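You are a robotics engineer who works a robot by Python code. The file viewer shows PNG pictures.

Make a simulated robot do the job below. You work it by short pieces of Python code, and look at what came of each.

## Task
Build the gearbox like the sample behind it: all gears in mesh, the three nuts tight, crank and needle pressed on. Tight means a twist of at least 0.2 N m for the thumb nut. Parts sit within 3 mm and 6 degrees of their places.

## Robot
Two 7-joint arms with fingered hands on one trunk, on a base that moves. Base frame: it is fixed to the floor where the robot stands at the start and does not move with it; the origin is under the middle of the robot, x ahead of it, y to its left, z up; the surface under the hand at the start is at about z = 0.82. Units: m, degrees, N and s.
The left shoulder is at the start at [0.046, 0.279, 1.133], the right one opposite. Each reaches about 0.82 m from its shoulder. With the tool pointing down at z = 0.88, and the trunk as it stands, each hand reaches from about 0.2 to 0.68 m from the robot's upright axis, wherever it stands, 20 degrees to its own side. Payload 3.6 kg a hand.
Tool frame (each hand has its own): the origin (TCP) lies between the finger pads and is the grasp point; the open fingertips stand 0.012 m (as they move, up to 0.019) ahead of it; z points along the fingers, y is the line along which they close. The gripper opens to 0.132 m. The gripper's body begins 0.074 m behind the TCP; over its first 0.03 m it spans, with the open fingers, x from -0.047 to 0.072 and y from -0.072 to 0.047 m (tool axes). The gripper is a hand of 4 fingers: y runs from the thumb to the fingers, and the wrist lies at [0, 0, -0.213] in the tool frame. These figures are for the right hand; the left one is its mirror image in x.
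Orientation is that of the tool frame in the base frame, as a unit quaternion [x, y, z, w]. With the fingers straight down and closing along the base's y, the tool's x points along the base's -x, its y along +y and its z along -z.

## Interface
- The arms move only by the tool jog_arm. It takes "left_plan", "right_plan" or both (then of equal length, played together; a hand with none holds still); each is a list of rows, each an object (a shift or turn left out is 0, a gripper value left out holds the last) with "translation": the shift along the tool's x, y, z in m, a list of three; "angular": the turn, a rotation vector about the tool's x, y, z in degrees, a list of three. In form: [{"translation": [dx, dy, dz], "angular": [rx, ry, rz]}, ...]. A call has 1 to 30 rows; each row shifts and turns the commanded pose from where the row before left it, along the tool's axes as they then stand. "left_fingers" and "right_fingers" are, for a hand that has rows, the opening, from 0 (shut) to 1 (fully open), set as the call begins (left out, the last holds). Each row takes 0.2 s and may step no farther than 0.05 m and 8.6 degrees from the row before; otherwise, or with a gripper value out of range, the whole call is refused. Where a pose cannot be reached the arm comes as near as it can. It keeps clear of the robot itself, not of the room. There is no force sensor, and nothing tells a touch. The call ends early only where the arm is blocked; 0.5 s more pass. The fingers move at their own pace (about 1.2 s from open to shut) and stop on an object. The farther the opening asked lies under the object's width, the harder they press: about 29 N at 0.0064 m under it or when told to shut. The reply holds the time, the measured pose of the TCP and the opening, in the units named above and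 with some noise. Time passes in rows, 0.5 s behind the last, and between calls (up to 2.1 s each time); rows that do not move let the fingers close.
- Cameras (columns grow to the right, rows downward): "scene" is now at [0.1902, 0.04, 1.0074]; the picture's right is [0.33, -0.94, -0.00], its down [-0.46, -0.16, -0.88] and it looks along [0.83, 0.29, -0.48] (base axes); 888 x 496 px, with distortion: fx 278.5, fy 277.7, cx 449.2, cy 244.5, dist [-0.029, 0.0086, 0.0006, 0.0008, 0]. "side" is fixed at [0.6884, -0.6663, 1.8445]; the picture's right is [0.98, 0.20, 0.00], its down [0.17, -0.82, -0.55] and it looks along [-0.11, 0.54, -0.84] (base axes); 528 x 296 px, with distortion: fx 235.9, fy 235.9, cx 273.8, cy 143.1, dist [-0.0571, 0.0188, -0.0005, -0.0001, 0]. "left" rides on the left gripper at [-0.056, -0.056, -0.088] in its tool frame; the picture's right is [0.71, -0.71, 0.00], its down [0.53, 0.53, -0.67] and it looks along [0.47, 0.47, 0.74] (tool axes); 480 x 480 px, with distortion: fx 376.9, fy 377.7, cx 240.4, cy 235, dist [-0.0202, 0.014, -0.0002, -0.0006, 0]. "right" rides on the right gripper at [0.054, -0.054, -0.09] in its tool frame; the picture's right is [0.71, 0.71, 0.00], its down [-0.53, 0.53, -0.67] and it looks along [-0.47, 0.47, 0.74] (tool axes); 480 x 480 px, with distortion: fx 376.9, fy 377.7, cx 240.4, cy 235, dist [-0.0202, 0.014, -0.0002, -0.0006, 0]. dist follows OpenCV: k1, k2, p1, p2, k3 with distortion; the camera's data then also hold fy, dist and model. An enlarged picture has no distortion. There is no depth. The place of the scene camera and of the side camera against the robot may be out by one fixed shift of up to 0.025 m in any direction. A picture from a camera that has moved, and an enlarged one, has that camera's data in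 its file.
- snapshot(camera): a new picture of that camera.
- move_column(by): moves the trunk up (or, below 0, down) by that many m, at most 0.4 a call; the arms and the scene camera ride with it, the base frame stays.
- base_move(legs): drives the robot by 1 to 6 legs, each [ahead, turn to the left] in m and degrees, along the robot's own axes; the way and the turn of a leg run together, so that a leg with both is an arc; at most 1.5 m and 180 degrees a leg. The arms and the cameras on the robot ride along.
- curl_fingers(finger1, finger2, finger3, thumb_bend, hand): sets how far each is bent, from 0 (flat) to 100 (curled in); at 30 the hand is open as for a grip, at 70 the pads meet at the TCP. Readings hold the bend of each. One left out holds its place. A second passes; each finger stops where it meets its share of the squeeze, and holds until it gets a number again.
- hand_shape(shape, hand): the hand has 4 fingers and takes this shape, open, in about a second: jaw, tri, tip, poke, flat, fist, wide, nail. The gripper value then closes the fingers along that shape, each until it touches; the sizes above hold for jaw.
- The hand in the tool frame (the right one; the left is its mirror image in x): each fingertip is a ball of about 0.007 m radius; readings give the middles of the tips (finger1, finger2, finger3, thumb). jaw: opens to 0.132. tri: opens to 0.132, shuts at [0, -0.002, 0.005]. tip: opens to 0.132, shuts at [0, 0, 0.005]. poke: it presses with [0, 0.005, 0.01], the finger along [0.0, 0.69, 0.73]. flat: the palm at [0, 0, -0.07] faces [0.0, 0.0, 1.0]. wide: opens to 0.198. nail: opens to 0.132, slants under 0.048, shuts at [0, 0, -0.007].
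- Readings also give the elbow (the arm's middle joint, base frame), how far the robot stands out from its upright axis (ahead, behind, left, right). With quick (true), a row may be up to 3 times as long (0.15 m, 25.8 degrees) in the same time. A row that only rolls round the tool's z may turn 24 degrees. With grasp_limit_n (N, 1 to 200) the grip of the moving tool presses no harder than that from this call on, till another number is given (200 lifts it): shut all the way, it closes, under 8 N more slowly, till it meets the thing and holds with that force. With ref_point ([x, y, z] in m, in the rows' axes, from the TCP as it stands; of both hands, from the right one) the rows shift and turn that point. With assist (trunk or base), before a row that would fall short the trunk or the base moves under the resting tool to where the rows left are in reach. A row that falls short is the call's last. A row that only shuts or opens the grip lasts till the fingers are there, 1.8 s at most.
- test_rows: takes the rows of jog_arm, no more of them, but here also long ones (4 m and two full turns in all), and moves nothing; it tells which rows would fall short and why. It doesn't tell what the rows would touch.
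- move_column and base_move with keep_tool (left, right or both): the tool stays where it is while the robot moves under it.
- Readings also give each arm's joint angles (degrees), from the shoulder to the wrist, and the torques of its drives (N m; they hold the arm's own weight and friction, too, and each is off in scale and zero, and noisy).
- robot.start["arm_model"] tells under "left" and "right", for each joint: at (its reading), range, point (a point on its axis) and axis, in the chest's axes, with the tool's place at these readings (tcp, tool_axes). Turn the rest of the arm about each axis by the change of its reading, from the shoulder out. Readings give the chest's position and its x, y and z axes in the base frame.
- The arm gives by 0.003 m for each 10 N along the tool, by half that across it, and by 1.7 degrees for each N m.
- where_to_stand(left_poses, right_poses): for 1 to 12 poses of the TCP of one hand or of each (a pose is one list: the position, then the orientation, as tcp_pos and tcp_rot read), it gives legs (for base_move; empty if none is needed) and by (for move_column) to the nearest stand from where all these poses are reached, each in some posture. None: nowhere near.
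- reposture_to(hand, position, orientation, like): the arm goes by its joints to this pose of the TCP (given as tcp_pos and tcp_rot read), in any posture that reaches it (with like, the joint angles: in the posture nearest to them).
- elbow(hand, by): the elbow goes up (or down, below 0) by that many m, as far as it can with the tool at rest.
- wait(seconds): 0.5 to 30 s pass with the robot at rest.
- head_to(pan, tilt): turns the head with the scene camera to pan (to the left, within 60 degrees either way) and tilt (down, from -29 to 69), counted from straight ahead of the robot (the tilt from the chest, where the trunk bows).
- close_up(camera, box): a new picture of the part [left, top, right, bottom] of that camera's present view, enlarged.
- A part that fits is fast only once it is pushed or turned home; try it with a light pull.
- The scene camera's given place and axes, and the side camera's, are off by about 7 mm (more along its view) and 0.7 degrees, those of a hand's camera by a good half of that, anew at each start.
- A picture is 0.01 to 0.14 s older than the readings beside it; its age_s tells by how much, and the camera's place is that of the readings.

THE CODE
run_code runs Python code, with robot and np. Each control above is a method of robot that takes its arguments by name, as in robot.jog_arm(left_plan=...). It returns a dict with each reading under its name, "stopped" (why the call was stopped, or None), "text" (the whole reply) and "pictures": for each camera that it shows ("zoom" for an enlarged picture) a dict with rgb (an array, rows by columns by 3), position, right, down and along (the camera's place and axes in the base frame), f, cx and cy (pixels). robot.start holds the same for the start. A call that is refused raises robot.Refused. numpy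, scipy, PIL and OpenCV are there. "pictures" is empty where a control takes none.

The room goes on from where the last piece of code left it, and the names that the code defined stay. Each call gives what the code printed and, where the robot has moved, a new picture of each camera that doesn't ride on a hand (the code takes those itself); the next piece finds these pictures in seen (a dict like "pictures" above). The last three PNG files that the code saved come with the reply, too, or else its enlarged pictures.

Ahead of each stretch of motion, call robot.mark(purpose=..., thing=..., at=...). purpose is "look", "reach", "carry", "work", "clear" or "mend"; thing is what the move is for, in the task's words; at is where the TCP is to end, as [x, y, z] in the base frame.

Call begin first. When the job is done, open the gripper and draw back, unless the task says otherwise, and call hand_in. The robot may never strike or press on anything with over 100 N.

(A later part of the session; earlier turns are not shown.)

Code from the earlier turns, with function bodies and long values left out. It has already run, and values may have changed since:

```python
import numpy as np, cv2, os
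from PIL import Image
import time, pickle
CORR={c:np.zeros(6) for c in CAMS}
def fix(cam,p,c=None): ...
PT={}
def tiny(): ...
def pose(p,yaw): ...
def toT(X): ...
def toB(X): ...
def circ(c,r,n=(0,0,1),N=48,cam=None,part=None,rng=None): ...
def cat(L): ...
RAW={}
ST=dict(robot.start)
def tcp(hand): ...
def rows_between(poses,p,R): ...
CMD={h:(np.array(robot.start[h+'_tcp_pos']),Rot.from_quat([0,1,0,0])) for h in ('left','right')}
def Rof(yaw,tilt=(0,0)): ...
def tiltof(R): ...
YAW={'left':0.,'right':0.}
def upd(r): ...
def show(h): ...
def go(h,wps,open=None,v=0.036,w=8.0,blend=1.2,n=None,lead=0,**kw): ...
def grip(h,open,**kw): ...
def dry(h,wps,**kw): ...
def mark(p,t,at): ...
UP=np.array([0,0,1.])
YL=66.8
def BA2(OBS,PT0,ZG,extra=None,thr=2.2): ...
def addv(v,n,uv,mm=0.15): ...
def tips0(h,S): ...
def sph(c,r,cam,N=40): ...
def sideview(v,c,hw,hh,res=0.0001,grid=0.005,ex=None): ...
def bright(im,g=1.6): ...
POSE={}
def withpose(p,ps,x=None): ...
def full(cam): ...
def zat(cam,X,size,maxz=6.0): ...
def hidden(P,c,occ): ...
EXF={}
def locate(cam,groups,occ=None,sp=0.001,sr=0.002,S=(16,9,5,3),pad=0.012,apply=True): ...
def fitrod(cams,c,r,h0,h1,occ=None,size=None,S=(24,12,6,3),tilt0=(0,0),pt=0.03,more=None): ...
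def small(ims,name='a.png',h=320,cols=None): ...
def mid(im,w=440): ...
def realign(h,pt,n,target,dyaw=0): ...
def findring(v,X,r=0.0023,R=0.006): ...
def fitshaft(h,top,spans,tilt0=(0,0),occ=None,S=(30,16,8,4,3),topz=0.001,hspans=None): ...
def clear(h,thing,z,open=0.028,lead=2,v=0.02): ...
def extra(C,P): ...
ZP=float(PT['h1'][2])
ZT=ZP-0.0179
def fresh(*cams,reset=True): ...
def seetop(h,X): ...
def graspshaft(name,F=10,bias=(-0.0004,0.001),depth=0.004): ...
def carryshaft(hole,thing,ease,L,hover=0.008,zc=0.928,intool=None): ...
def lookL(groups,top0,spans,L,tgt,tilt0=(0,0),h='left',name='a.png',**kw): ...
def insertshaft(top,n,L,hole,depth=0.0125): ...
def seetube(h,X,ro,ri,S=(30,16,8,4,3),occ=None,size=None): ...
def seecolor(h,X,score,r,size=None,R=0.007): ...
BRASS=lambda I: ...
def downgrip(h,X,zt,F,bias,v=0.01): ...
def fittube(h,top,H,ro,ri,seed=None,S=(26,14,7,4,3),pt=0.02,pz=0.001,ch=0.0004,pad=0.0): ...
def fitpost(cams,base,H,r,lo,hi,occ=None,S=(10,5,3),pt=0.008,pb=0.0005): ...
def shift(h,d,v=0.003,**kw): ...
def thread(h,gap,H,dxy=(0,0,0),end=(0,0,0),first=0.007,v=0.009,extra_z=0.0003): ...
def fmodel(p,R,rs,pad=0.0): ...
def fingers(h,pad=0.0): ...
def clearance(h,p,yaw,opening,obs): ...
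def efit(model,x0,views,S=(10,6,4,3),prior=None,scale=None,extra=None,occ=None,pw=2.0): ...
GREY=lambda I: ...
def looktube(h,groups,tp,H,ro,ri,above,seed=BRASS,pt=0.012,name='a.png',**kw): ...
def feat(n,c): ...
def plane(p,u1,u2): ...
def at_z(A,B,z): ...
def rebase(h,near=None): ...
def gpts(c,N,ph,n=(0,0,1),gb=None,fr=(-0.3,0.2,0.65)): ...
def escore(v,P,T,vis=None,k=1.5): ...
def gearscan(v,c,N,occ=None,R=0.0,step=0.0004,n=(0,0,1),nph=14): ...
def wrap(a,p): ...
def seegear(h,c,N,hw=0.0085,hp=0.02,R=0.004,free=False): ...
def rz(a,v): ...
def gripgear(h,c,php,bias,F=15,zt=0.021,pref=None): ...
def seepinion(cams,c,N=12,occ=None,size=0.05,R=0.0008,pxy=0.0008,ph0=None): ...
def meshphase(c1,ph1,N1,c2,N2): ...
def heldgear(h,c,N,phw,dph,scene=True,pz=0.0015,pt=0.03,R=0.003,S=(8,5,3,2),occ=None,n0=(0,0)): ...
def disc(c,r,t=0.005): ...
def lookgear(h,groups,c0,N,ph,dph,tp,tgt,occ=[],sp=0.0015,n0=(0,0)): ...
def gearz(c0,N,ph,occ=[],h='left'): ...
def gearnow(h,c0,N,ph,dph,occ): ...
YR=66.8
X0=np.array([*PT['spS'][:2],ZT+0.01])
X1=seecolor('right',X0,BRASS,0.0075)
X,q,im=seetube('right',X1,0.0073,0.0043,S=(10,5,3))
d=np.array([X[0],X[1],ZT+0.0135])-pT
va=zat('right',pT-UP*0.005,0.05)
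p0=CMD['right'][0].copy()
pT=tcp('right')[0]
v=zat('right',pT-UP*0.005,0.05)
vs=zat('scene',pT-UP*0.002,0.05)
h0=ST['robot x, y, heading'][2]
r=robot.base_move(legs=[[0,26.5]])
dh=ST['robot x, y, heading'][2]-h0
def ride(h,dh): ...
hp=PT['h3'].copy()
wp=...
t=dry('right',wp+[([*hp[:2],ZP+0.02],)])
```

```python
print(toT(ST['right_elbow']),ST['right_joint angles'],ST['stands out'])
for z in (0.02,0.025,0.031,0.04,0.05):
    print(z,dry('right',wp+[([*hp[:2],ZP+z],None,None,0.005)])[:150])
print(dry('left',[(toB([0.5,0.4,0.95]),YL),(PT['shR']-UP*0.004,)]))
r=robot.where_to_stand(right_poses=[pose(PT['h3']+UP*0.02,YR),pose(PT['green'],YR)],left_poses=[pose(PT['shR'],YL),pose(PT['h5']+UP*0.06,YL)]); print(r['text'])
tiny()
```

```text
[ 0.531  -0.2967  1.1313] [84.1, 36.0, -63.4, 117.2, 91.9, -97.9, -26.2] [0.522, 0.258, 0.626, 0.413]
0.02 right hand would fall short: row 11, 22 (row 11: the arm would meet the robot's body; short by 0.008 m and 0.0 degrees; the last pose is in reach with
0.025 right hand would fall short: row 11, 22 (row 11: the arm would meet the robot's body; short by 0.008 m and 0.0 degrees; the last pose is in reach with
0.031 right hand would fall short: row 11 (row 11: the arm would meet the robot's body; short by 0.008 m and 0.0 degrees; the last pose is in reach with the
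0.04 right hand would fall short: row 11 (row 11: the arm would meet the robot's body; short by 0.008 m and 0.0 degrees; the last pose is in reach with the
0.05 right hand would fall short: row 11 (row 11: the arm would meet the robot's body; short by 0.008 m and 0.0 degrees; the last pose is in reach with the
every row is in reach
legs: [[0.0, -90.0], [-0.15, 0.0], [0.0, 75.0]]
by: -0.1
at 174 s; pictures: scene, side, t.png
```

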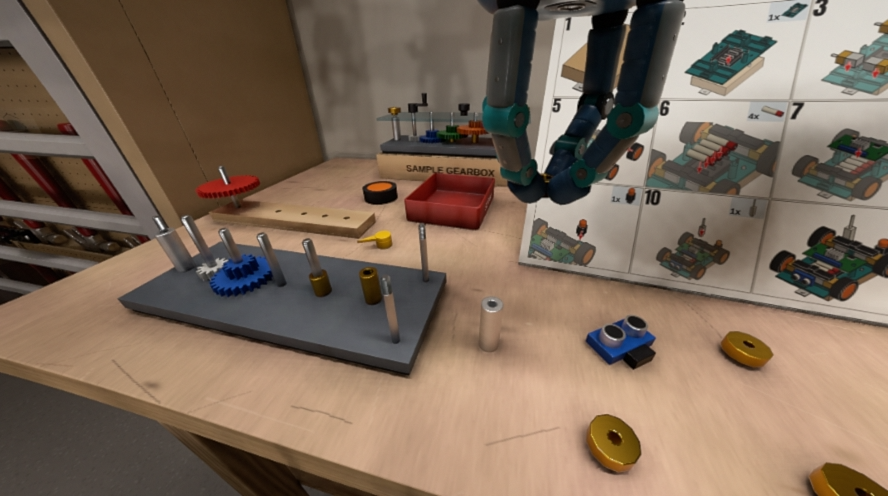

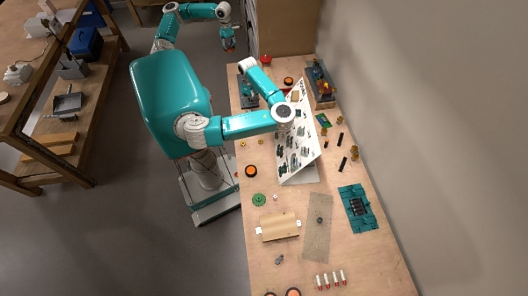

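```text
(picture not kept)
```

```python
def emu(h,X,yaw,st,zs=(0.09,0.0),dz=0.0):
    """would hand h reach X (and above it) with the robot at bench-frame stand (a0,b0,phi)?"""
    x,y,hd=ST['robot x, y, heading']; o=toB([st[0],st[1],0]); d=hd-(st[2]+21.83)
    f=lambda P: np.array([x,y,0])+rz(d,np.array(P)-o)-UP*dz
    yw=YAW[h]+wrap(yaw+d-YAW[h],90)
    p,R=CMD[h]; sh=np.array([x,y,0])+rz(hd,[0.046,0.279*(1 if h=='left' else -1),0]); t=f(X+UP*zs[0])
    m=(p+t)/2; v=m-sh; v[2]=0; L=np.linalg.norm(v)
    if L<0.36: m=m+v/L*(0.36-L)
    poses=[(m,Rof((yw+YAW[h])/2))]+[(f(X+UP*z),Rof(yw)) for z in zs]
    s=robot.test_rows(**{h+'_plan':rows_between(poses,p,R)})['text'].split('\n')[0]
    if s.startswith('every'): return 'ok'
    import re; mm=re.search(r'row \d+: (.*?); short by ([\d.]+)',s); w=mm.group(1)
    return ('oth' if 'other' in w else 'body' if 'body' in w else 'far' if 'stretch' in w else w[:14])+':'+str(round(float(mm.group(2))*1000))
T3=lambda a,b,z: toB([a,b,z])
JOBS=[('right','h3',PT['h3']+UP*0.022),('right','green',T3(0.399,-0.505,0.842)),('right','so2',T3(0.467,-0.51,0.861)),('right','knob',T3(0.636,-0.64,0.843)),('right','crank',T3(0.43,-0.765,0.835)),('right','h1',PT['h1']+UP*0.07),
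('right','nutA',T3(0.36,-0.083,0.834)),('right','nutB',T3(0.361,-0.191,0.834)),('right','nutC',T3(0.449,-0.196,0.834)),('right','st1',PT['st1']),('left','red',PT['shR']),('left','nutA',T3(0.36,-0.083,0.834)),('left','st1',PT['st1'])]
t0=time.time()
for st in [(0.088,-0.077,24),(0.08,0.0,10),(0.08,0.0,16),(0.085,-0.01,24),(0.08,0.04,5)]:
    print(st,[(h[0]+n,emu(h,X,YR,st)) for h,n,X in JOBS])
print(time.time()-t0); tiny()
```

```text
(0.088, -0.077, 24) [('rh3', 'ok'), ('rgreen', 'joint 2, 4 at :124'), ('rso2', 'ok'), ('rknob', 'ok'), ('rcrank', 'ok'), ('rh1', 'body:64'), ('rnutA', 'ok'), ('rnutB', 'joint 4 at its:76'), ('rnutC', 'ok'), ('rst1', 'body:103'), ('lred', 'ok'), ('lnutA', 'oth:125'), ('lst1', 'ok')]
(0.08, 0.0, 10) [('rh3', 'ok'), ('rgreen', 'ok'), ('rso2', 'ok'), ('rknob', 'ok'), ('rcrank', 'joint 7 at its:16'), ('rh1', 'body:76'), ('rnutA', 'ok'), ('rnutB', 'joint 4, 6 at :43'), ('rnutC', 'ok'), ('rst1', 'body:113'), ('lred', 'ok'), ('lnutA', 'oth:146'), ('lst1', 'ok')]
(0.08, 0.0, 16) [('rh3', 'ok'), ('rgreen', 'ok'), ('rso2', 'ok'), ('rknob', 'ok'), ('rcrank', 'joint 7 at its:4'), ('rh1', 'body:37'), ('rnutA', 'joint 3, 4, 5 :33'), ('rnutB', 'joint 4 at its:79'), ('rnutC', 'ok'), ('rst1', 'body:76'), ('lred', 'ok'), ('lnutA', 'oth:173'), ('lst1', 'ok')]
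(0.085, -0.01, 24) [('rh3', 'ok'), ('rgreen', 'joint 2 at its:79'), ('rso2', 'ok'), ('rknob', 'ok'), ('rcrank', 'joint 7 at its:10'), ('rh1', 'ok'), ('rnutA', 'joint 4, 6 at :38'), ('rnutB', 'joint 4, 6 at :120'), ('rnutC', 'joint 4, 6 at :40'), ('rst1', 'body:36'), ('lred', 'ok'), ('lnutA', 'oth:194'), ('lst1', 'ok')]
(0.08, 0.04, 5) [('rh3', 'ok'), ('rgreen', 'ok'), ('rso2', 'ok'), ('rknob', 'far:31'), ('rcrank', 'joint 7 at its:33'), ('rh1', 'body:65'), ('rnutA', 'ok'), ('rnutB', 'joint 4, 6 at :30'), ('rnutC', 'ok'), ('rst1', 'body:104'), ('lred', 'ok'), ('lnutA', 'oth:163'), ('lst1', 'ok')]
28.659777641296387
at 174 s; pictures: scene, side, t.png
```

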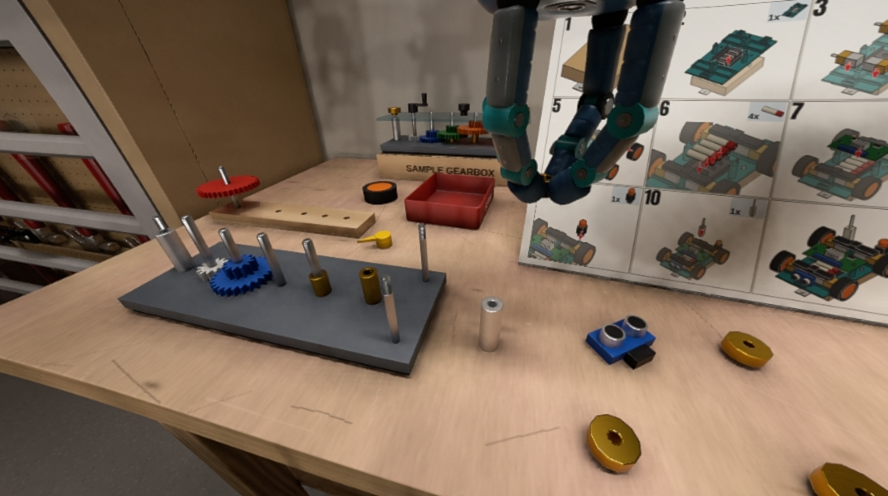

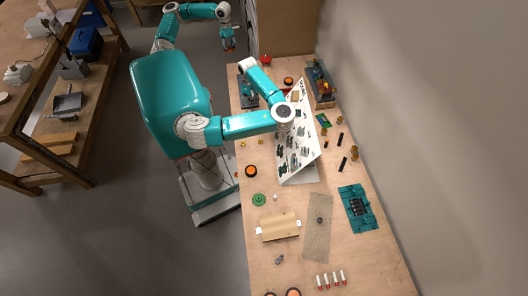

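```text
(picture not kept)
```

```python
h0=ST['robot x, y, heading'][2]
r=robot.base_move(legs=[[0,-28.5],[-0.165,0],[0,24]]); upd(r); o=toT([*ST['robot x, y, heading'][:2],0]); ph=ST['robot x, y, heading'][2]-21.83; print(o,ph,r['stopped'],[k for k in r if 'short' in k])
L=(0.079-o[0])/np.cos(np.radians(ph)); print(L,o[1]+L*np.sin(np.radians(ph))); assert 0.1<L<0.2
r=robot.base_move(legs=[[float(L),0]]); upd(r); print(toT([*ST['robot x, y, heading'][:2],0]),ST['robot x, y, heading'][2]-21.83,r['stopped'],[k for k in r if 'short' in k])
dh=ST['robot x, y, heading'][2]-h0; ride('left',dh); ride('right',dh)
t=dry('right',wp+[([*hp[:2],ZP+0.02],None,None,0.005)]); print(t)
if t.startswith('every'):
    go('right',wp)
    fresh('right','scene'); Image.fromarray(bright(RAW['right']['rgb'])).save('a.png')
    SG=[(['st2'],),(['st3'],),(['eN'],toB([0.376,0.2,ZP]),0.08),(['SO1'],),(['eR'],toB([0.41,0.0417,ZP]),0.06)]
    i1=locate('scene',SG,sp=0.004,sr=0.004,S=(60,40,25,12,6,3),pad=0.025,occ=fingers('right')); small([mid(i,500) for i in i1],'b.png',200)
```

```text
[-0.0719 -0.0449  0.    ] 14.370000000000005 None []
0.15581721666209206 -0.006194101118006508
[ 0.0778 -0.0056  0.    ] 14.270000000000003 None []
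left t 180.4 T [0.3909 0.4727 0.9743] yaw 73.4 err mm [0. 0. 0.] deg [ 0.09  0.07 -0.07] w 0.0211 q [59.9, 82.6, -45.3, 110.7, -84.1, 96.9, -10.2]
right t 180.4 T [0.4327 0.012  0.9544] yaw 69.9 err mm [0. 0. 0.] deg [-0.25 -0.04 -0.26] w 0.0116 q [84.0, 35.9, -63.5, 117.1, 91.7, -97.9, -26.2]
every row is in reach
right t 183.3 T [0.4281 0.19   0.9132] yaw 66.8 err mm [-0.7 -1.   2.2] deg [-0.19 -0.13 -0.06] w 0.0111 q [91.4, 4.7, -69.5, 76.6, 84.6, -93.0, -32.1]
locate scene [ 2.92  0.13 -0.29] [0.058 0.039 0.013] [(28, 28, 0.17), (27, 28, 0.25), (59, 100, 0.06), (28, 28, 0.3), (23, 30, 0.55)]
at 183 s; pictures: scene, side, a.png, b.png
```

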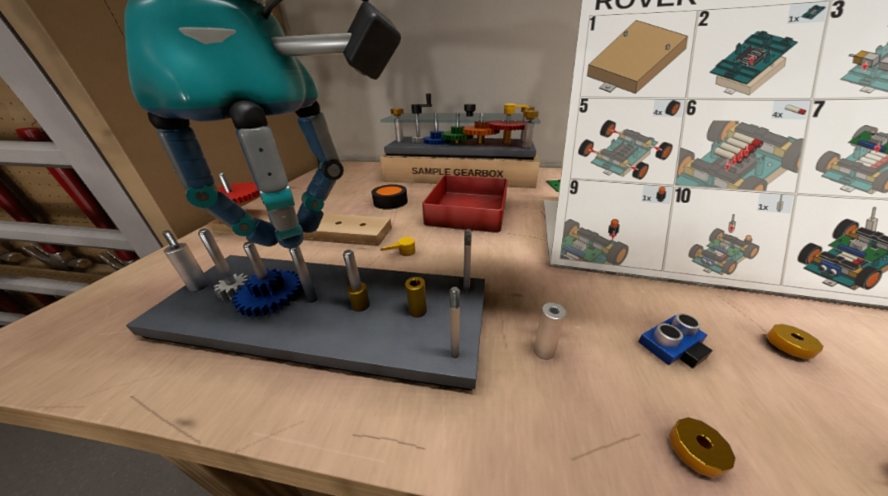

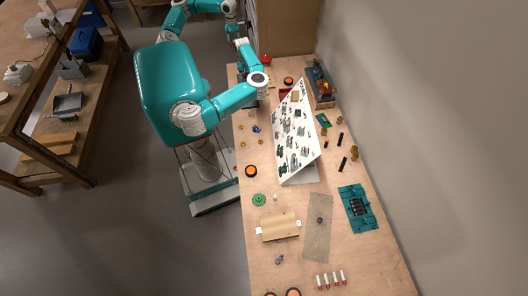

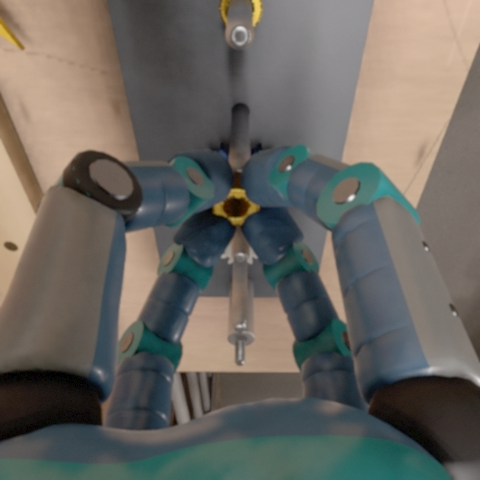

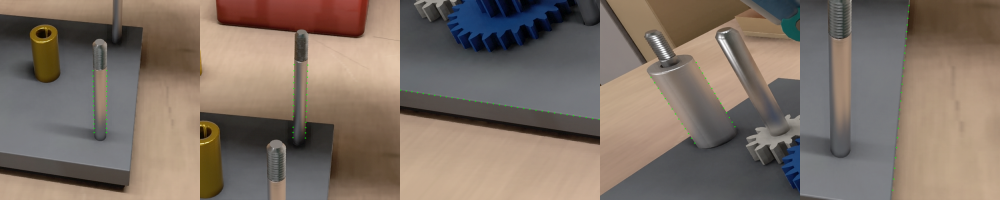

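```python
F=fingers('right'); pT=tcp('right')[0]
tC,ip=fitpost(['scene'],PT['h4'],0.055,0.004,0.022,0.051,pt=0.004,pb=0.0002)
EXF['Mt']=lambda c: circ(PT['h4']+UP*0.0198,0.0074,N=40)
EXF['CT']=lambda c: cat([circ(tC-UP*0.0005,0.00265,N=20),circ(tC,0.00193,N=20)])
EXF['Bb']=lambda c: circ(PT['h3'],0.0041,cam=c,part='near',N=32,rng=70)
OC=[(PT['h4']+UP*0.024,PT['h4']+UP*0.051,0.0043)]
RG=[(['eN'],toB([0.376,0.165,ZP]),0.07),(['eF'],toB([0.48,0.165,ZP]),0.07),(['eL'],toB([0.428,0.3255,ZP]),0.11),(['Bb'],),(['CT'],)]
il=locate('right',RG,occ=F,sp=0.0015,sr=0.002,S=(30,16,8,5,3))
tp,ip=fitpost(['scene','right'],PT['h3'],0.055,0.004,0.002,0.051,occ=F)
def heldshort(h,above,ro,ri,seed):
    X1=seecolor(h,above,seed,ro); v=zat(h,X1,2*ro+0.014); F=fingers(h,-0.0005)
    x,q,ims=efit(lambda x,i,v:cat([circ(X1+[x[0],x[1],0],ro-0.0001,N=64),circ(X1+[x[0],x[1],0],ri+0.0001,N=40)]),[0,0],[v],S=(14,8,4,3),occ=[(a+UP*0,b,r) for a,b,r in F[0:0]])
    return X1+[x[0],x[1],0],q,ims[0]
dpos=POSE['right'][0]-fix('right',RAW['right'])['position']
X,q,im=heldshort('right',pT+dpos-UP*0.0034,0.0075,0.0043,BRASS); print(q,toT(X-pT-dpos)*1000,'bottom-target',toT(X-UP*0.01-tp)*1000)
vs=zat('scene',tp+UP*0.012,0.055)
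small(il,'a.png',200); small([im,bright(sideview(vs,tp+UP*0.01,0.035,0.02,0.0001))],'b.png',400)
```

```text
post [(60, 60, 0.26)] base [-0.03  0.04] top [-0.15  0.22]
locate right [ 0.78  1.09 -0.01] [ 0.058 -0.17  -0.039] [(23, 100, 0.2), (22, 100, 0.15), (12, 30, 0.16), (10, 16, 1.19), (16, 40, 1.24)]
post [(56, 60, 0.33), (46, 60, 0.6)] base [-0.24 -0.53] top [-0.41 -0.62]
[(35, 104, 1.04)] [ 1.136  -1.2478 -3.4   ] bottom-target [ 1.3337 -0.2421  9.2933]
at 183 s; pictures: a.png, b.png
```

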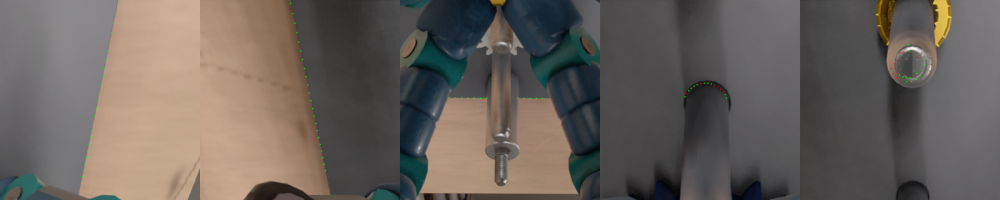

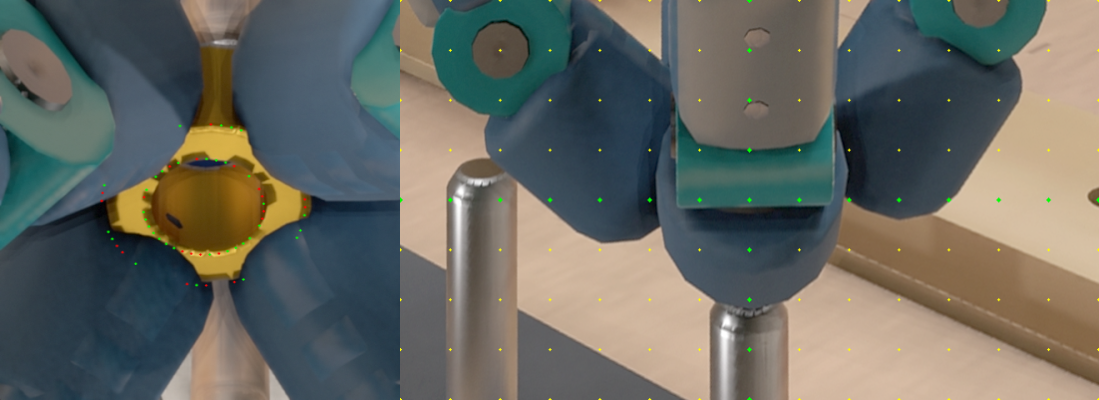

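```python
p0=CMD['right'][0]+toB([-0.0012,-0.0003,0])
go('right',[(p0-UP*0.006,None,None,0.003),(p0-UP*0.0175,None,None,0.002)],blend=0.8)
fresh('right','scene'); locate('scene',SG,sp=0.004,sr=0.004,S=(40,25,12,6,3),pad=0.02,occ=fingers('right')); pT=tcp('right')[0]
v=zat('right',pT-UP*0.003,0.035); vs=zat('scene',tp,0.055)
small([bright(v['rgb']),bright(sideview(vs,tp,0.035,0.02,0.0001))],'b.png',300)
```

```text
right t 185.8 T [0.4269 0.1897 0.8957] yaw 66.8 err mm [1.1 0.3 0.4] deg [-0.19 -0.13 -0.06] w 0.0117 q [89.6, 4.4, -70.9, 76.8, 83.1, -91.6, -32.1]
locate scene [ 2.89  0.21 -0.2 ] [0.044 0.051 0.012] [(28, 28, 0.19), (28, 28, 0.18), (59, 100, 0.05), (28, 28, 0.24), (23, 30, 0.51)]
at 186 s; pictures: scene, side, b.png
```

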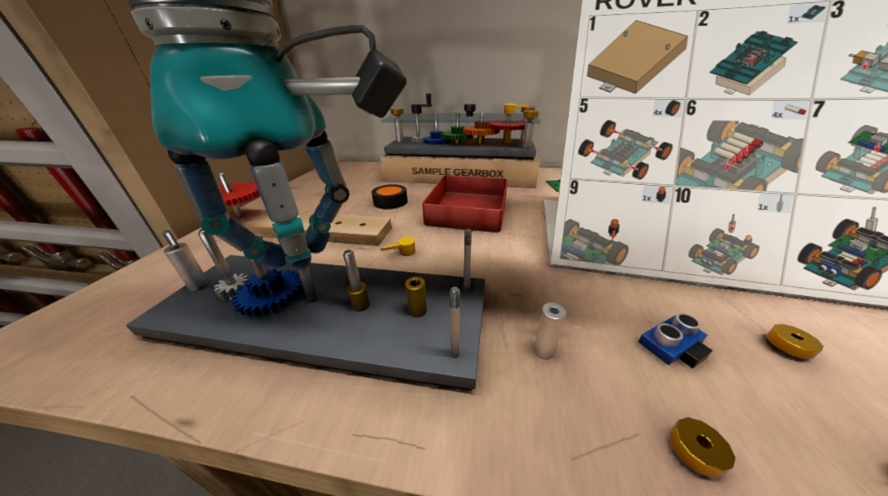

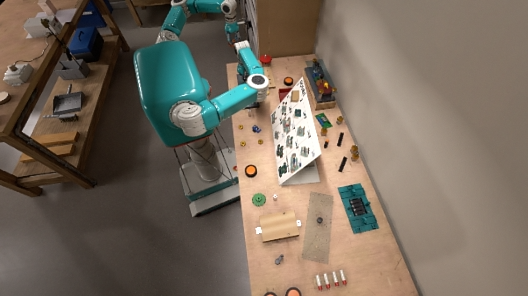

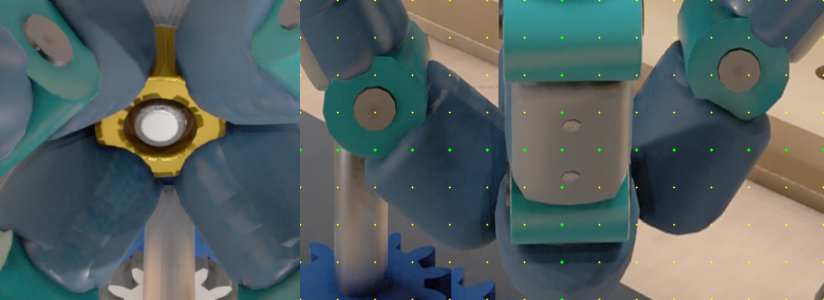

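```python
ob={'wheel':(PT['h2'],.028,ZP+.008),'pin':(PT['h2'],.014,ZP+.02),'A':(PT['h2'],.004,ZP+.055),'C':(PT['h4'],.004,ZP+.055),'M':(PT['h4'],.0075,ZP+.02)}
print(clearance('right',PT['h3']+UP*0.022,YR,0.019,ob))
p0=CMD['right'][0].copy()
go('right',[(p0-UP*0.03,None,None,0.009),(p0-UP*0.0358,None,None,0.003)])
clear('right','short spacer',0.925,open=0.0195,v=0.02)
fresh('right','scene'); locate('scene',SG,sp=0.004,sr=0.004,S=(40,25,12,6,3),pad=0.02,occ=fingers('right'))
vs=zat('scene',PT['h3']+UP*0.012+toB([0,0.012,0]),0.06)
PT['green']=toB([0.3995,-0.503,ZT+0.02])
mark('reach','green gear',[*PT['green'][:2],ZT+0.022])
wg=[(toB([0.43,0.1,0.945]),YR-10,(0,0),0.034),(toB([0.46,-0.1,0.96]),YR-40,None,0.036),(toB([0.465,-0.30,0.96]),YR-70,None,0.036),([*(PT['green']+toB([0.015,0.03,0]))[:2],0.93],YR-90,None,0.034),([*PT['green'][:2],ZT+0.07],None,None,0.02)]
print(dry('right',wg+[([*PT['green'][:2],ZT+0.022],)])); print(toT(ST['right_elbow']))
small([bright(vs['rgb'])],'a.png',300)
```

```text
{'wheel': np.float64(1.0), 'pin': np.float64(7.3), 'A': np.float64(16.4), 'C': np.float64(19.3), 'M': np.float64(17.0)}
right t 187.9 T [0.4269 0.1897 0.8599] yaw 66.8 err mm [ 0.7 -0.2 -1.1] deg [-0.19 -0.13 -0.06] w 0.0117 q [86.3, 3.1, -73.6, 75.5, 80.2, -88.7, -32.7]
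locate scene [ 2.91  0.08 -0.18] [0.052 0.042 0.005] [(28, 28, 0.16), (28, 28, 0.25), (59, 100, 0.06), (28, 28, 0.23), (22, 30, 0.74)]
every row is in reach
[ 0.462  -0.0985  1.1239]
at 190 s; pictures: scene, side, a.png
```

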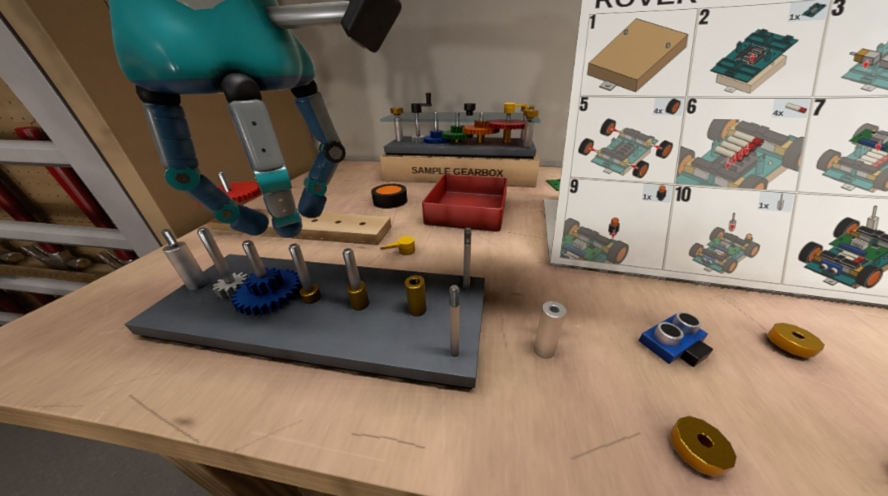

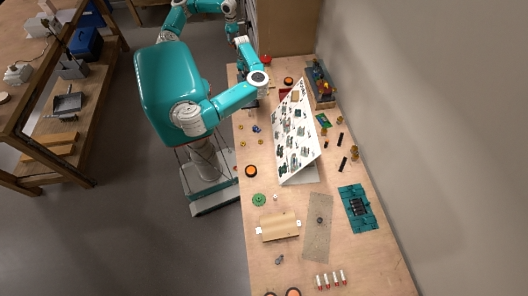

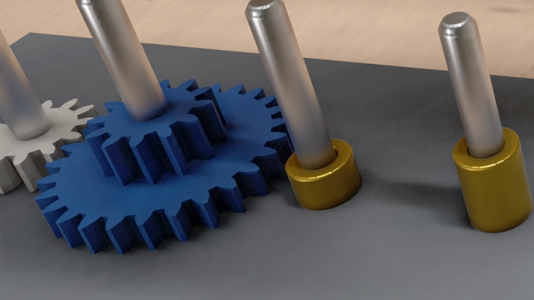

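```python
go('right',wg,open=0.046)
fresh('right'); cg,phwG,phpG,im=seegear('right',np.array([*PT['green'][:2],ZT]),30,hw=0.008,R=0.007)
print(toT(cg),toT(cg-tcp('right')[0])*1000,toT(ST['right_elbow'])); small([im,bright(RAW['right']['rgb'])],'a.png',380)
```

```text
right t 195.9 T [ 0.3995 -0.503   0.8898] yaw -23.2 err mm [-1.3 -2.1  2.4] deg [-0.14 -0.09 -0.23] w 0.0453 q [44.6, 134.8, -82.8, 128.7, 106.2, -46.7, -30.3]
gear 1.53 1.59 [(214, 318, 0.51)] hw 8.12 gb 0.73 wheel 10.65 pinion 22.72
[ 0.3945 -0.494   0.8198] [ -2.9661  10.5057 -72.3741] [ 0.1797 -0.5299  1.2977]
at 196 s; pictures: scene, side, a.png
```

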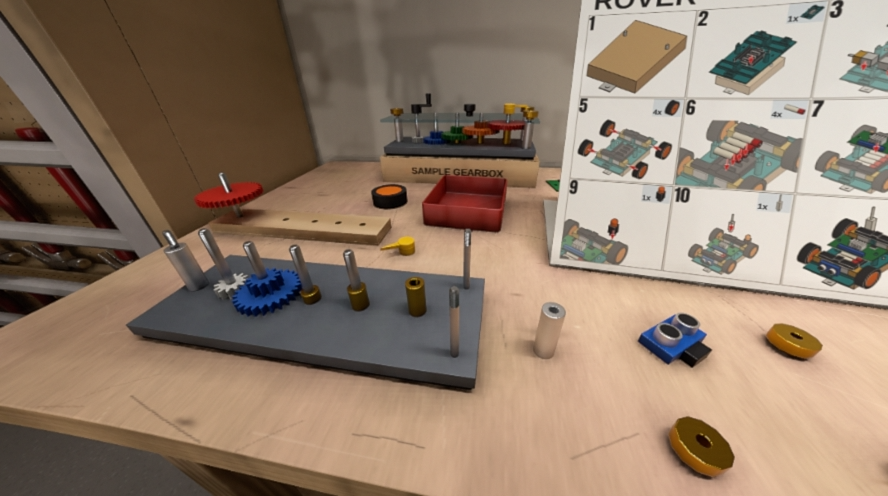

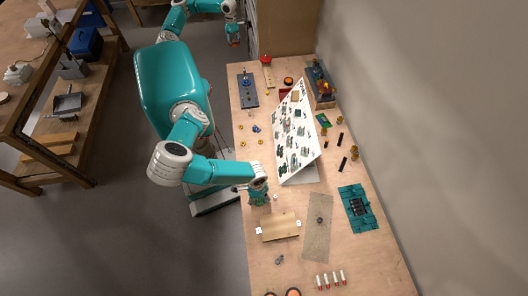

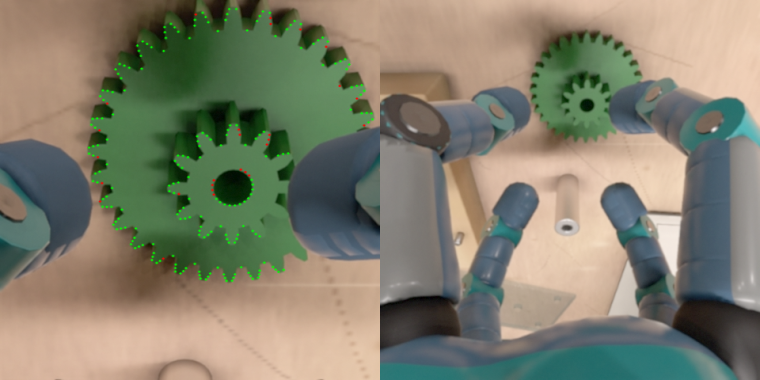

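```python
X0=np.array([*(PT['so2']+toB([-0.003,0.008,0]))[:2],ZT+0.044]); X1=seecolor('right',X0,GREY,0.008,R=0.01); X,q,im=seetube('right',X1,0.0078,0.0033,S=(10,5,3)); print('so2',toT(X),q); PT['so2']=X
gripgear('right',cg,phpG,np.zeros(3),zt=0.0228,pref=-23.2); ywG=YAW['right']; dphG=phpG-phwG
mark('carry','green gear',PT['h3']+UP*0.032)
fresh('scene'); locate('scene',SG,sp=0.004,sr=0.004,S=(40,25,12,6,3),pad=0.02)
cB,phB,i1=seepinion(['scene'],PT['h2']+UP*0.02,occ=[(PT['h2']+UP*0.024,PT['h2']+UP*0.052,0.0045)],R=0.0004)
cB2,phBw,i1b=seepinion(['scene'],PT['h2']+UP*0.008,N=26,size=0.06,occ=disc(PT['h2']+UP*0.015,0.015)+[(PT['h2']+UP*0.024,PT['h2']+UP*0.052,0.0045),(PT['h3'],PT['h3']+UP*0.052,0.006)],ph0=np.radians(76.86))
tgt=meshphase(PT['h2'],phB,12,PT['h3'],30); yw=YR+wrap(ywG+np.degrees(tgt-phwG)-YR,12); print('yaw',yw)
phG=phwG+np.radians(yw-ywG); p0=CMD['right'][0].copy(); hp=PT['h3']-toB([0.0008,0,0])
go('right',[(p0+UP*0.012,None,None,0.006),(p0+UP*0.08+toB([0.005,0.01,0]),None,None,0.028),(toB([0.46,-0.30,0.965]),ywG+20,None,0.036),(toB([0.46,-0.08,0.965]),ywG+50,None,0.036),(toB([0.43,0.15,0.955]),yw,None,0.034),([*hp[:2],0.942],None,None,0.014),([*hp[:2],ZP+0.062+0.022],None,None,0.008)])
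fresh('scene','right'); F=fingers('right'); pT=tcp('right')[0]
small(i1+i1b+[bright(RAW['right']['rgb'])],'a.png',330)
```

```text
so2 [ 0.4659 -0.5053  0.8638] [(45, 72, 1.06)]
right t 199.5 T [ 0.3965 -0.4925  0.8403] yaw -22.2 err mm [-2.7 -1.3  1.8] deg [-0.13 -0.09 -0.43] w 0.0211 q [40.1, 127.6, -85.4, 129.3, 95.6, -39.4, -21.4]
[[0.0159, -0.0003, 0.0046], [0.0001, 0.0157, 0.0058], [-0.0163, -0.0001, 0.0055], [-0.0002, -0.0164, 0.0038]]
locate scene [ 2.96  0.18 -0.11] [0.046 0.062 0.005] [(28, 28, 0.14), (28, 28, 0.21), (59, 100, 0.07), (28, 28, 0.29), (23, 30, 0.36)]
ring 2.25 [(74, 84, 0.43)] phase 16.78 dz 0.10
ring 0 [(120, 182, 0.46)] phase 76.73 dz 0.32
yaw 62.922479765461865
right t 206.7 T [0.4273 0.19   0.9217] yaw 62.9 err mm [-1.7 -0.1 -0.3] deg [-0.1  -0.06 -0.25] w 0.0211 q [91.5, 4.6, -67.9, 76.7, 84.2, -94.4, -28.0]
at 207 s; pictures: scene, side, a.png
```

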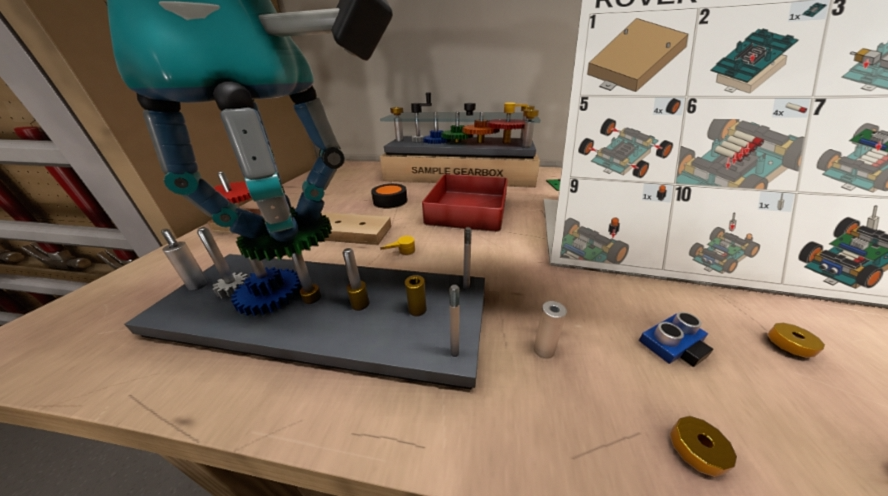

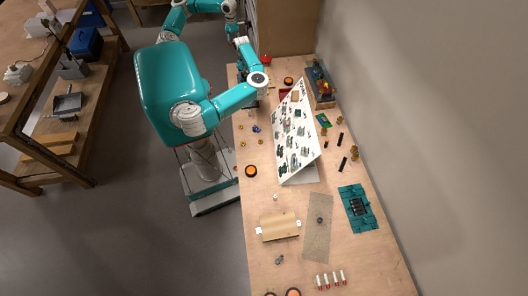

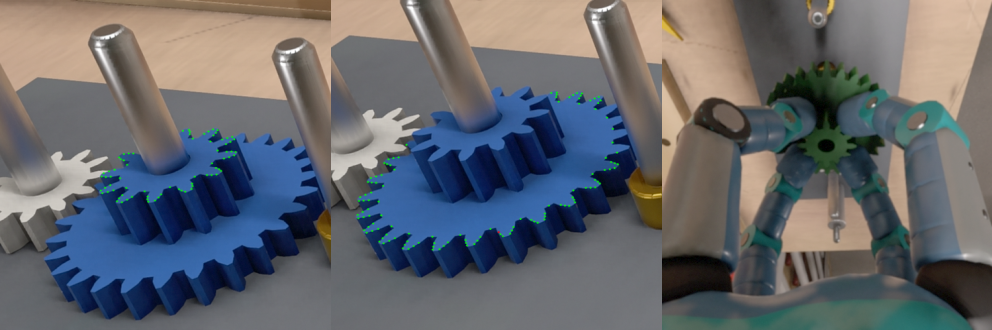

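```python
RG=[(['eN'],toB([0.376,0.155,ZP]),0.07),(['eF'],toB([0.48,0.155,ZP]),0.07),(['eL'],toB([0.428,0.3255,ZP]),0.11),(['CT'],)]
tp=PT['h3']+UP*0.055+toB([-0.0002,-0.0002,0])
c,n,phG,il=lookgear('right',RG,pT-UP*0.022,30,phG,dphG,tp,tgt)
Image.open('b.png').save('a.png')
pe=wrap(np.degrees(phG-tgt),12)
assert np.linalg.norm((c-tp)[:2])<0.005 and abs(pe)<3
pos,yw,tl=realign('right',c,n if np.hypot(*n[:2])>0.012 else UP,tp+UP*0.002,dyaw=-pe); go('right',[(pos,yw,tl,0.003)])
c,n,phG,il=lookgear('right',RG,tp+UP*0.002,30,phG-np.radians(pe),dphG,tp,tgt)
```

```text
locate scene [ 2.89  0.15 -0.22] [0.045 0.022 0.007] [(28, 28, 0.16), (27, 28, 0.18), (59, 100, 0.07), (28, 28, 0.26), (23, 30, 0.62)]
locate right [ 1.51  0.81 -0.42] [-0.001 -0.058 -0.012] [(21, 100, 0.09), (20, 100, 0.13), (12, 30, 0.06), (18, 40, 1.47)]
held 1.41 [(120, 279, 0.53), (77, 251, 0.88)] top-tcp [ 1.47 -0.58 -1.38] lean [0.55 0.83] phase 95.52
bottom-target [-0.96 -0.14  7.33] phase error -0.22
right t 207.8 T [0.428  0.1898 0.9164] yaw 63.1 err mm [ 0.   0.5 -0.1] deg [-0.29 -0.04 -0.37] w 0.0211 q [90.7, 5.0, -68.4, 77.6, 83.3, -93.5, -27.7]
locate scene [ 2.91  0.2  -0.21] [0.039 0.023 0.001] [(28, 28, 0.12), (28, 28, 0.16), (59, 100, 0.08), (28, 28, 0.22), (23, 30, 0.52)]
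locate right [ 1.22  0.63 -0.02] [ 0.025 -0.061 -0.029] [(21, 100, 0.16), (21, 100, 0.06), (13, 30, 0.06), (20, 40, 1.02)]
held 1.63 [(108, 279, 0.76), (104, 251, 0.72)] top-tcp [ 0.67 -1.12 -2.04] lean [0.23 0.34] phase 95.41
bottom-target [ 0.93 -0.79  1.57] phase error -0.33
at 208 s; pictures: scene, side, a.png, b.png
```

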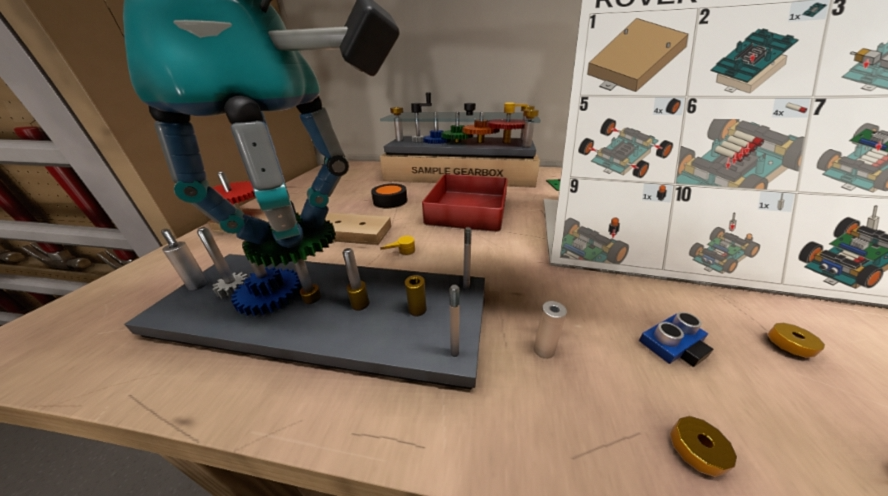

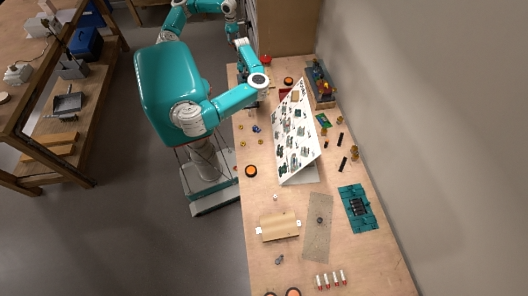

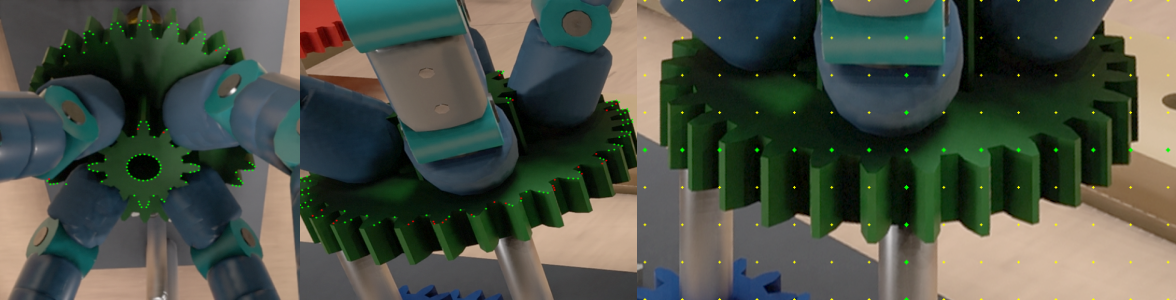

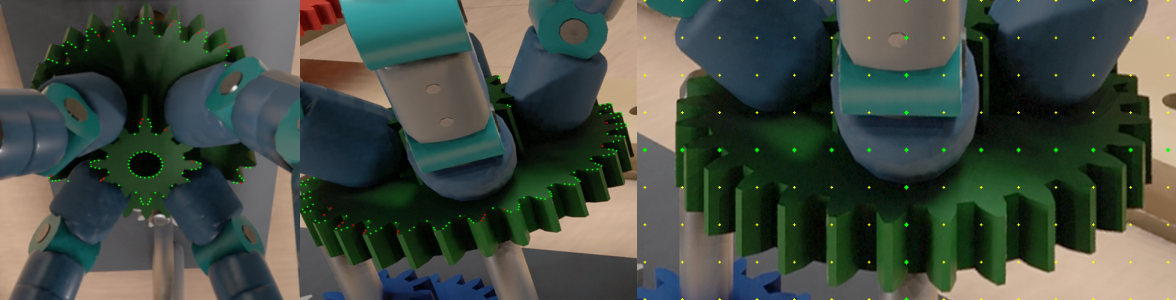

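```python
def lowergear(h,c,ph,dph,N,tp,zmesh,zseat,tgt,occ,k=0.7):
    d=(tp-c)*[k,k,0]; gap=c[2]-tp[2]; p0=CMD[h][0]+d
    go(h,[(p0-UP*0.0003,None,None,0.001),(p0-UP*(gap+0.007),None,None,0.002)],blend=0.8)
    c,n,ph,i2=gearnow(h,tp-UP*0.007,N,ph,dph,occ)
    if c[2]-(tp[2]-0.007)>0.002: print('BLOCKED on the shaft'); small(i2,'a.png',400); return c,ph,False
    c0=np.array([*tp[:2],ZP+zmesh+0.0025]); shift(h,UP*(c0[2]-c[2]),v=0.008)
    c,n,ph,i2=gearnow(h,c0,N,ph,dph,occ); pe=wrap(np.degrees(ph-tgt),360/N); print('phase error %.2f'%pe); small(i2,'a.png',300)
    if abs(pe)>2.5: return c,ph,False
    go(h,[(CMD[h][0]-UP*0.0005,YAW[h]-(pe if abs(pe)>0.5 else 0),None,0.001),(CMD[h][0]-UP*(c[2]-ZP-zmesh+0.0035),None,None,0.002)],blend=0.8)
    c0[2]=ZP+zmesh-0.0035; c,n,ph,i2=gearnow(h,c0,N,tgt+wrap(ph-tgt,2*np.pi/N)*0+(ph-tgt-wrap(ph-tgt,2*np.pi/N)),dph,occ)
    if c[2]-c0[2]>0.0015: print('BLOCKED on the teeth'); small(i2,'b.png',400); return c,ph,False
    shift(h,-UP*(c[2]-ZP-zseat+0.0003),v=0.002); c0[2]=ZP+zseat
    c,n,ph,i2=gearnow(h,c0,N,ph,dph,occ); small(i2,'b.png',300); return c,ph,True
SG=[(['st2'],),(['st3'],),(['eN'],toB([0.376,0.2,ZP]),0.08),(['SO1'],)]
occ=[(PT['h4'],PT['h4']+UP*0.052,0.0048)]
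c,phG,ok=lowergear('right',c,phG,dphG,30,tp,0.02,0.01,tgt,occ); print(ok)
```

```text
right t 209.7 T [0.4274 0.1903 0.9078] yaw 63.1 err mm [ 0.8 -0.1  0.3] deg [-0.29 -0.04 -0.37] w 0.021 q [90.1, 4.8, -68.9, 77.7, 82.7, -93.0, -27.7]
locate scene [ 2.79  0.28 -0.09] [ 0.021  0.031 -0.009] [(28, 28, 0.17), (28, 28, 0.28), (59, 100, 0.07), (28, 28, 0.31)]
held 1.6 [(127, 279, 0.54), (55, 251, 0.65)] top-tcp [-1.82 -1.71 -0.55] lean [1.03 0.2 ] phase 96.00
underside 49.82
right t 211.4 T [0.4274 0.1903 0.8805] yaw 63.1 err mm [ 0.6  0.7 -0.3] deg [-0.29 -0.04 -0.37] w 0.021 q [88.1, 3.9, -72.0, 76.4, 81.3, -89.8, -28.2]
locate scene [ 2.71  0.25 -0.09] [ 0.017  0.028 -0.014] [(28, 28, 0.13), (28, 28, 0.29), (59, 100, 0.08), (27, 28, 0.32)]
held 1.14 [(59, 275, 0.84), (34, 255, 1.0)] top-tcp [-0.73 -3.43  0.76] lean [ 0.32 -1.37] phase 86.92
underside 23.24
phase error 3.18
False
at 211 s; pictures: scene, side, a.png
```

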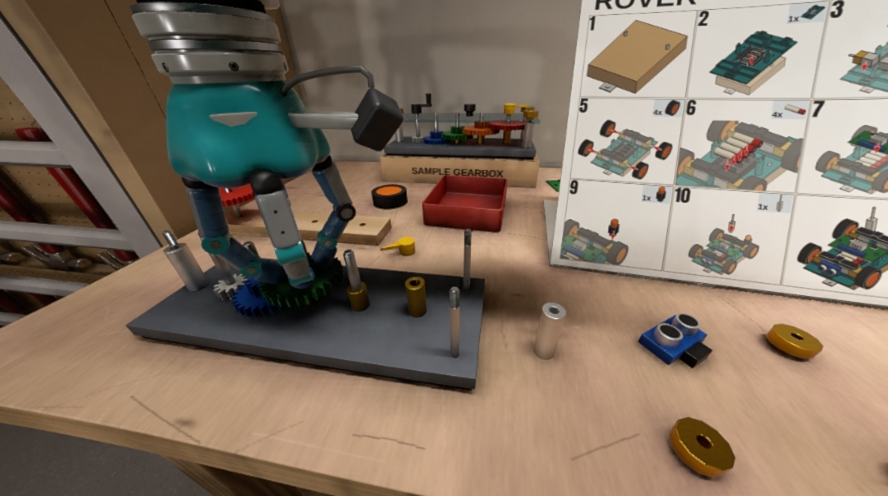

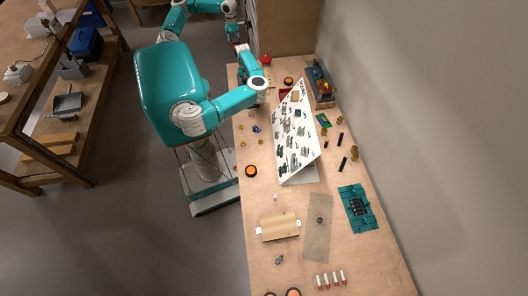

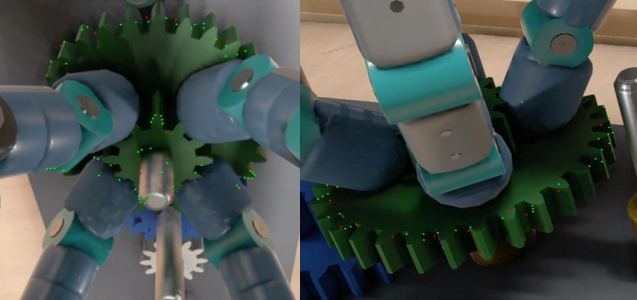

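```python
def gearnow(h,c0,N,ph,dph,occ):
    fresh('scene',h); F=fingers(h); locate('scene',SG,sp=0.004,sr=0.003,S=(40,25,12,6,3),pad=0.02,occ=F+disc(c0+UP*0.004,0.001*(N+3)))
    v=zat(h,c0+UP*0.013,0.002*(N+2)+0.012); top=c0+UP*0.02; gg=np.arange(-0.005,0.0051,0.0004); best=(-1,)
    for dp in (-0.02,0,0.02):
        P,T=cat([gpts(top,12,ph+dph+dp),gpts(c0+UP*0.008,N,ph+dp)]); d=v['position']-top; d[2]=0; d/=np.linalg.norm(d)
        vis=~hidden(P,v['position'],F+[(top+UP*0.003,np.array([*top[:2],max(ZP+0.055,top[2]+0.004)]),0.0045)])&((P-top)@d>-0.008)
        for a in gg:
            for b in gg:
                s=escore(v,P[vis]+[a,b,0],T[vis])
                if s>best[0]: best=(s,np.array([a,b,0]))
    POSE[h]=(POSE[h][0]-best[1],POSE[h][1])
    c,n,ph2,i2=heldgear(h,c0,N,ph,dph,occ=occ,R=0.0006,pz=0.003,S=(12,8,5,3,2)); print('shift',toT(best[1])[:2]*1000,'underside %.2f'%((c[2]-ZP)*1000)); return c,n,ph2,i2
c,n,phG,i2=gearnow('right',PT['h3']+UP*0.0225,30,np.radians(95.7),dphG,occ); print('phase error',wrap(np.degrees(phG-tgt),12)); small(i2,'a.png',360)
```

```text
locate scene [ 2.74  0.24 -0.09] [ 0.021  0.036 -0.012] [(28, 28, 0.13), (28, 28, 0.29), (59, 100, 0.07), (28, 28, 0.31)]
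held 1.36 [(99, 279, 0.56), (101, 251, 0.41)] top-tcp [ 0.11  0.18 -1.44] lean [0.18 0.7 ] phase 95.43
shift [-2.4152 -2.2643] underside 21.04
phase error -0.31658366237247293
at 211 s; pictures: a.png
```

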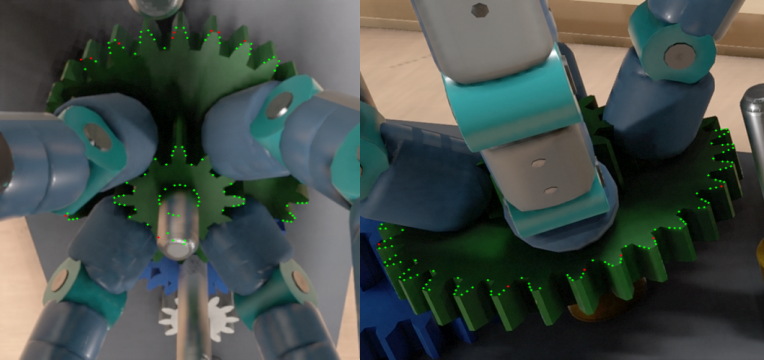

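```python
def meshdown(h,c,ph,dph,N,hole,zmesh,zseat,tgt,occ):
    pe=wrap(np.degrees(ph-tgt),360/N); dy=-pe if abs(pe)>0.45 else 0; ph=ph+np.radians(dy)
    go(h,[(CMD[h][0]-UP*0.0002,YAW[h]+dy,None,0.001),(CMD[h][0]-UP*(c[2]-ZP-zmesh+0.004),None,None,0.002)],blend=0.8)
    c0=PT[hole]+UP*(zmesh-0.004); c,n,ph,i2=gearnow(h,c0,N,ph,dph,occ)
    if c[2]-c0[2]>0.002: print('BLOCKED on the teeth'); small(i2,'b.png',400); return c,ph,False
    shift(h,-UP*(c[2]-ZP-zseat+0.0003),v=0.002)
    c,n,ph,i2=gearnow(h,PT[hole]+UP*zseat,N,ph,dph,occ); small(i2,'b.png',300); return c,ph,True
c,phG,ok=meshdown('right',c,phG,dphG,30,'h3',0.02,0.01,tgt,occ); print(ok)
```

```text
right t 212.7 T [0.4274 0.1903 0.8755] yaw 63.1 err mm [ 1.   0.5 -0.7] deg [-0.38 -0.1  -0.38] w 0.021 q [87.7, 3.7, -72.4, 76.3, 80.9, -89.5, -28.2]
locate scene [ 2.78  0.22 -0.06] [ 0.018  0.039 -0.015] [(28, 28, 0.12), (26, 28, 0.18), (59, 100, 0.08), (28, 28, 0.34)]
held 1.48 [(87, 279, 0.75), (36, 251, 1.06)] top-tcp [-0.53 -0.45 -0.68] lean [ 0.42 -0.07] phase 95.82
shift [-1.8202 -0.779 ] underside 16.40
right t 214.2 T [0.4274 0.1903 0.8688] yaw 63.1 err mm [1.9 0.4 0.6] deg [-0.38 -0.1  -0.38] w 0.021 q [87.1, 3.5, -72.8, 76.1, 80.4, -89.0, -28.4]
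locate scene [ 2.81  0.29 -0.03] [ 0.02   0.035 -0.013] [(28, 28, 0.17), (27, 28, 0.19), (59, 100, 0.08), (28, 28, 0.31)]
held 1.35 [(52, 279, 0.78), (107, 251, 0.23)] top-tcp [-1.43  0.47 -1.06] lean [-0.03  0.6 ] phase 95.72
shift [-2.0428 -0.259 ] underside 10.61
True
at 214 s; pictures: scene, side, b.png
```

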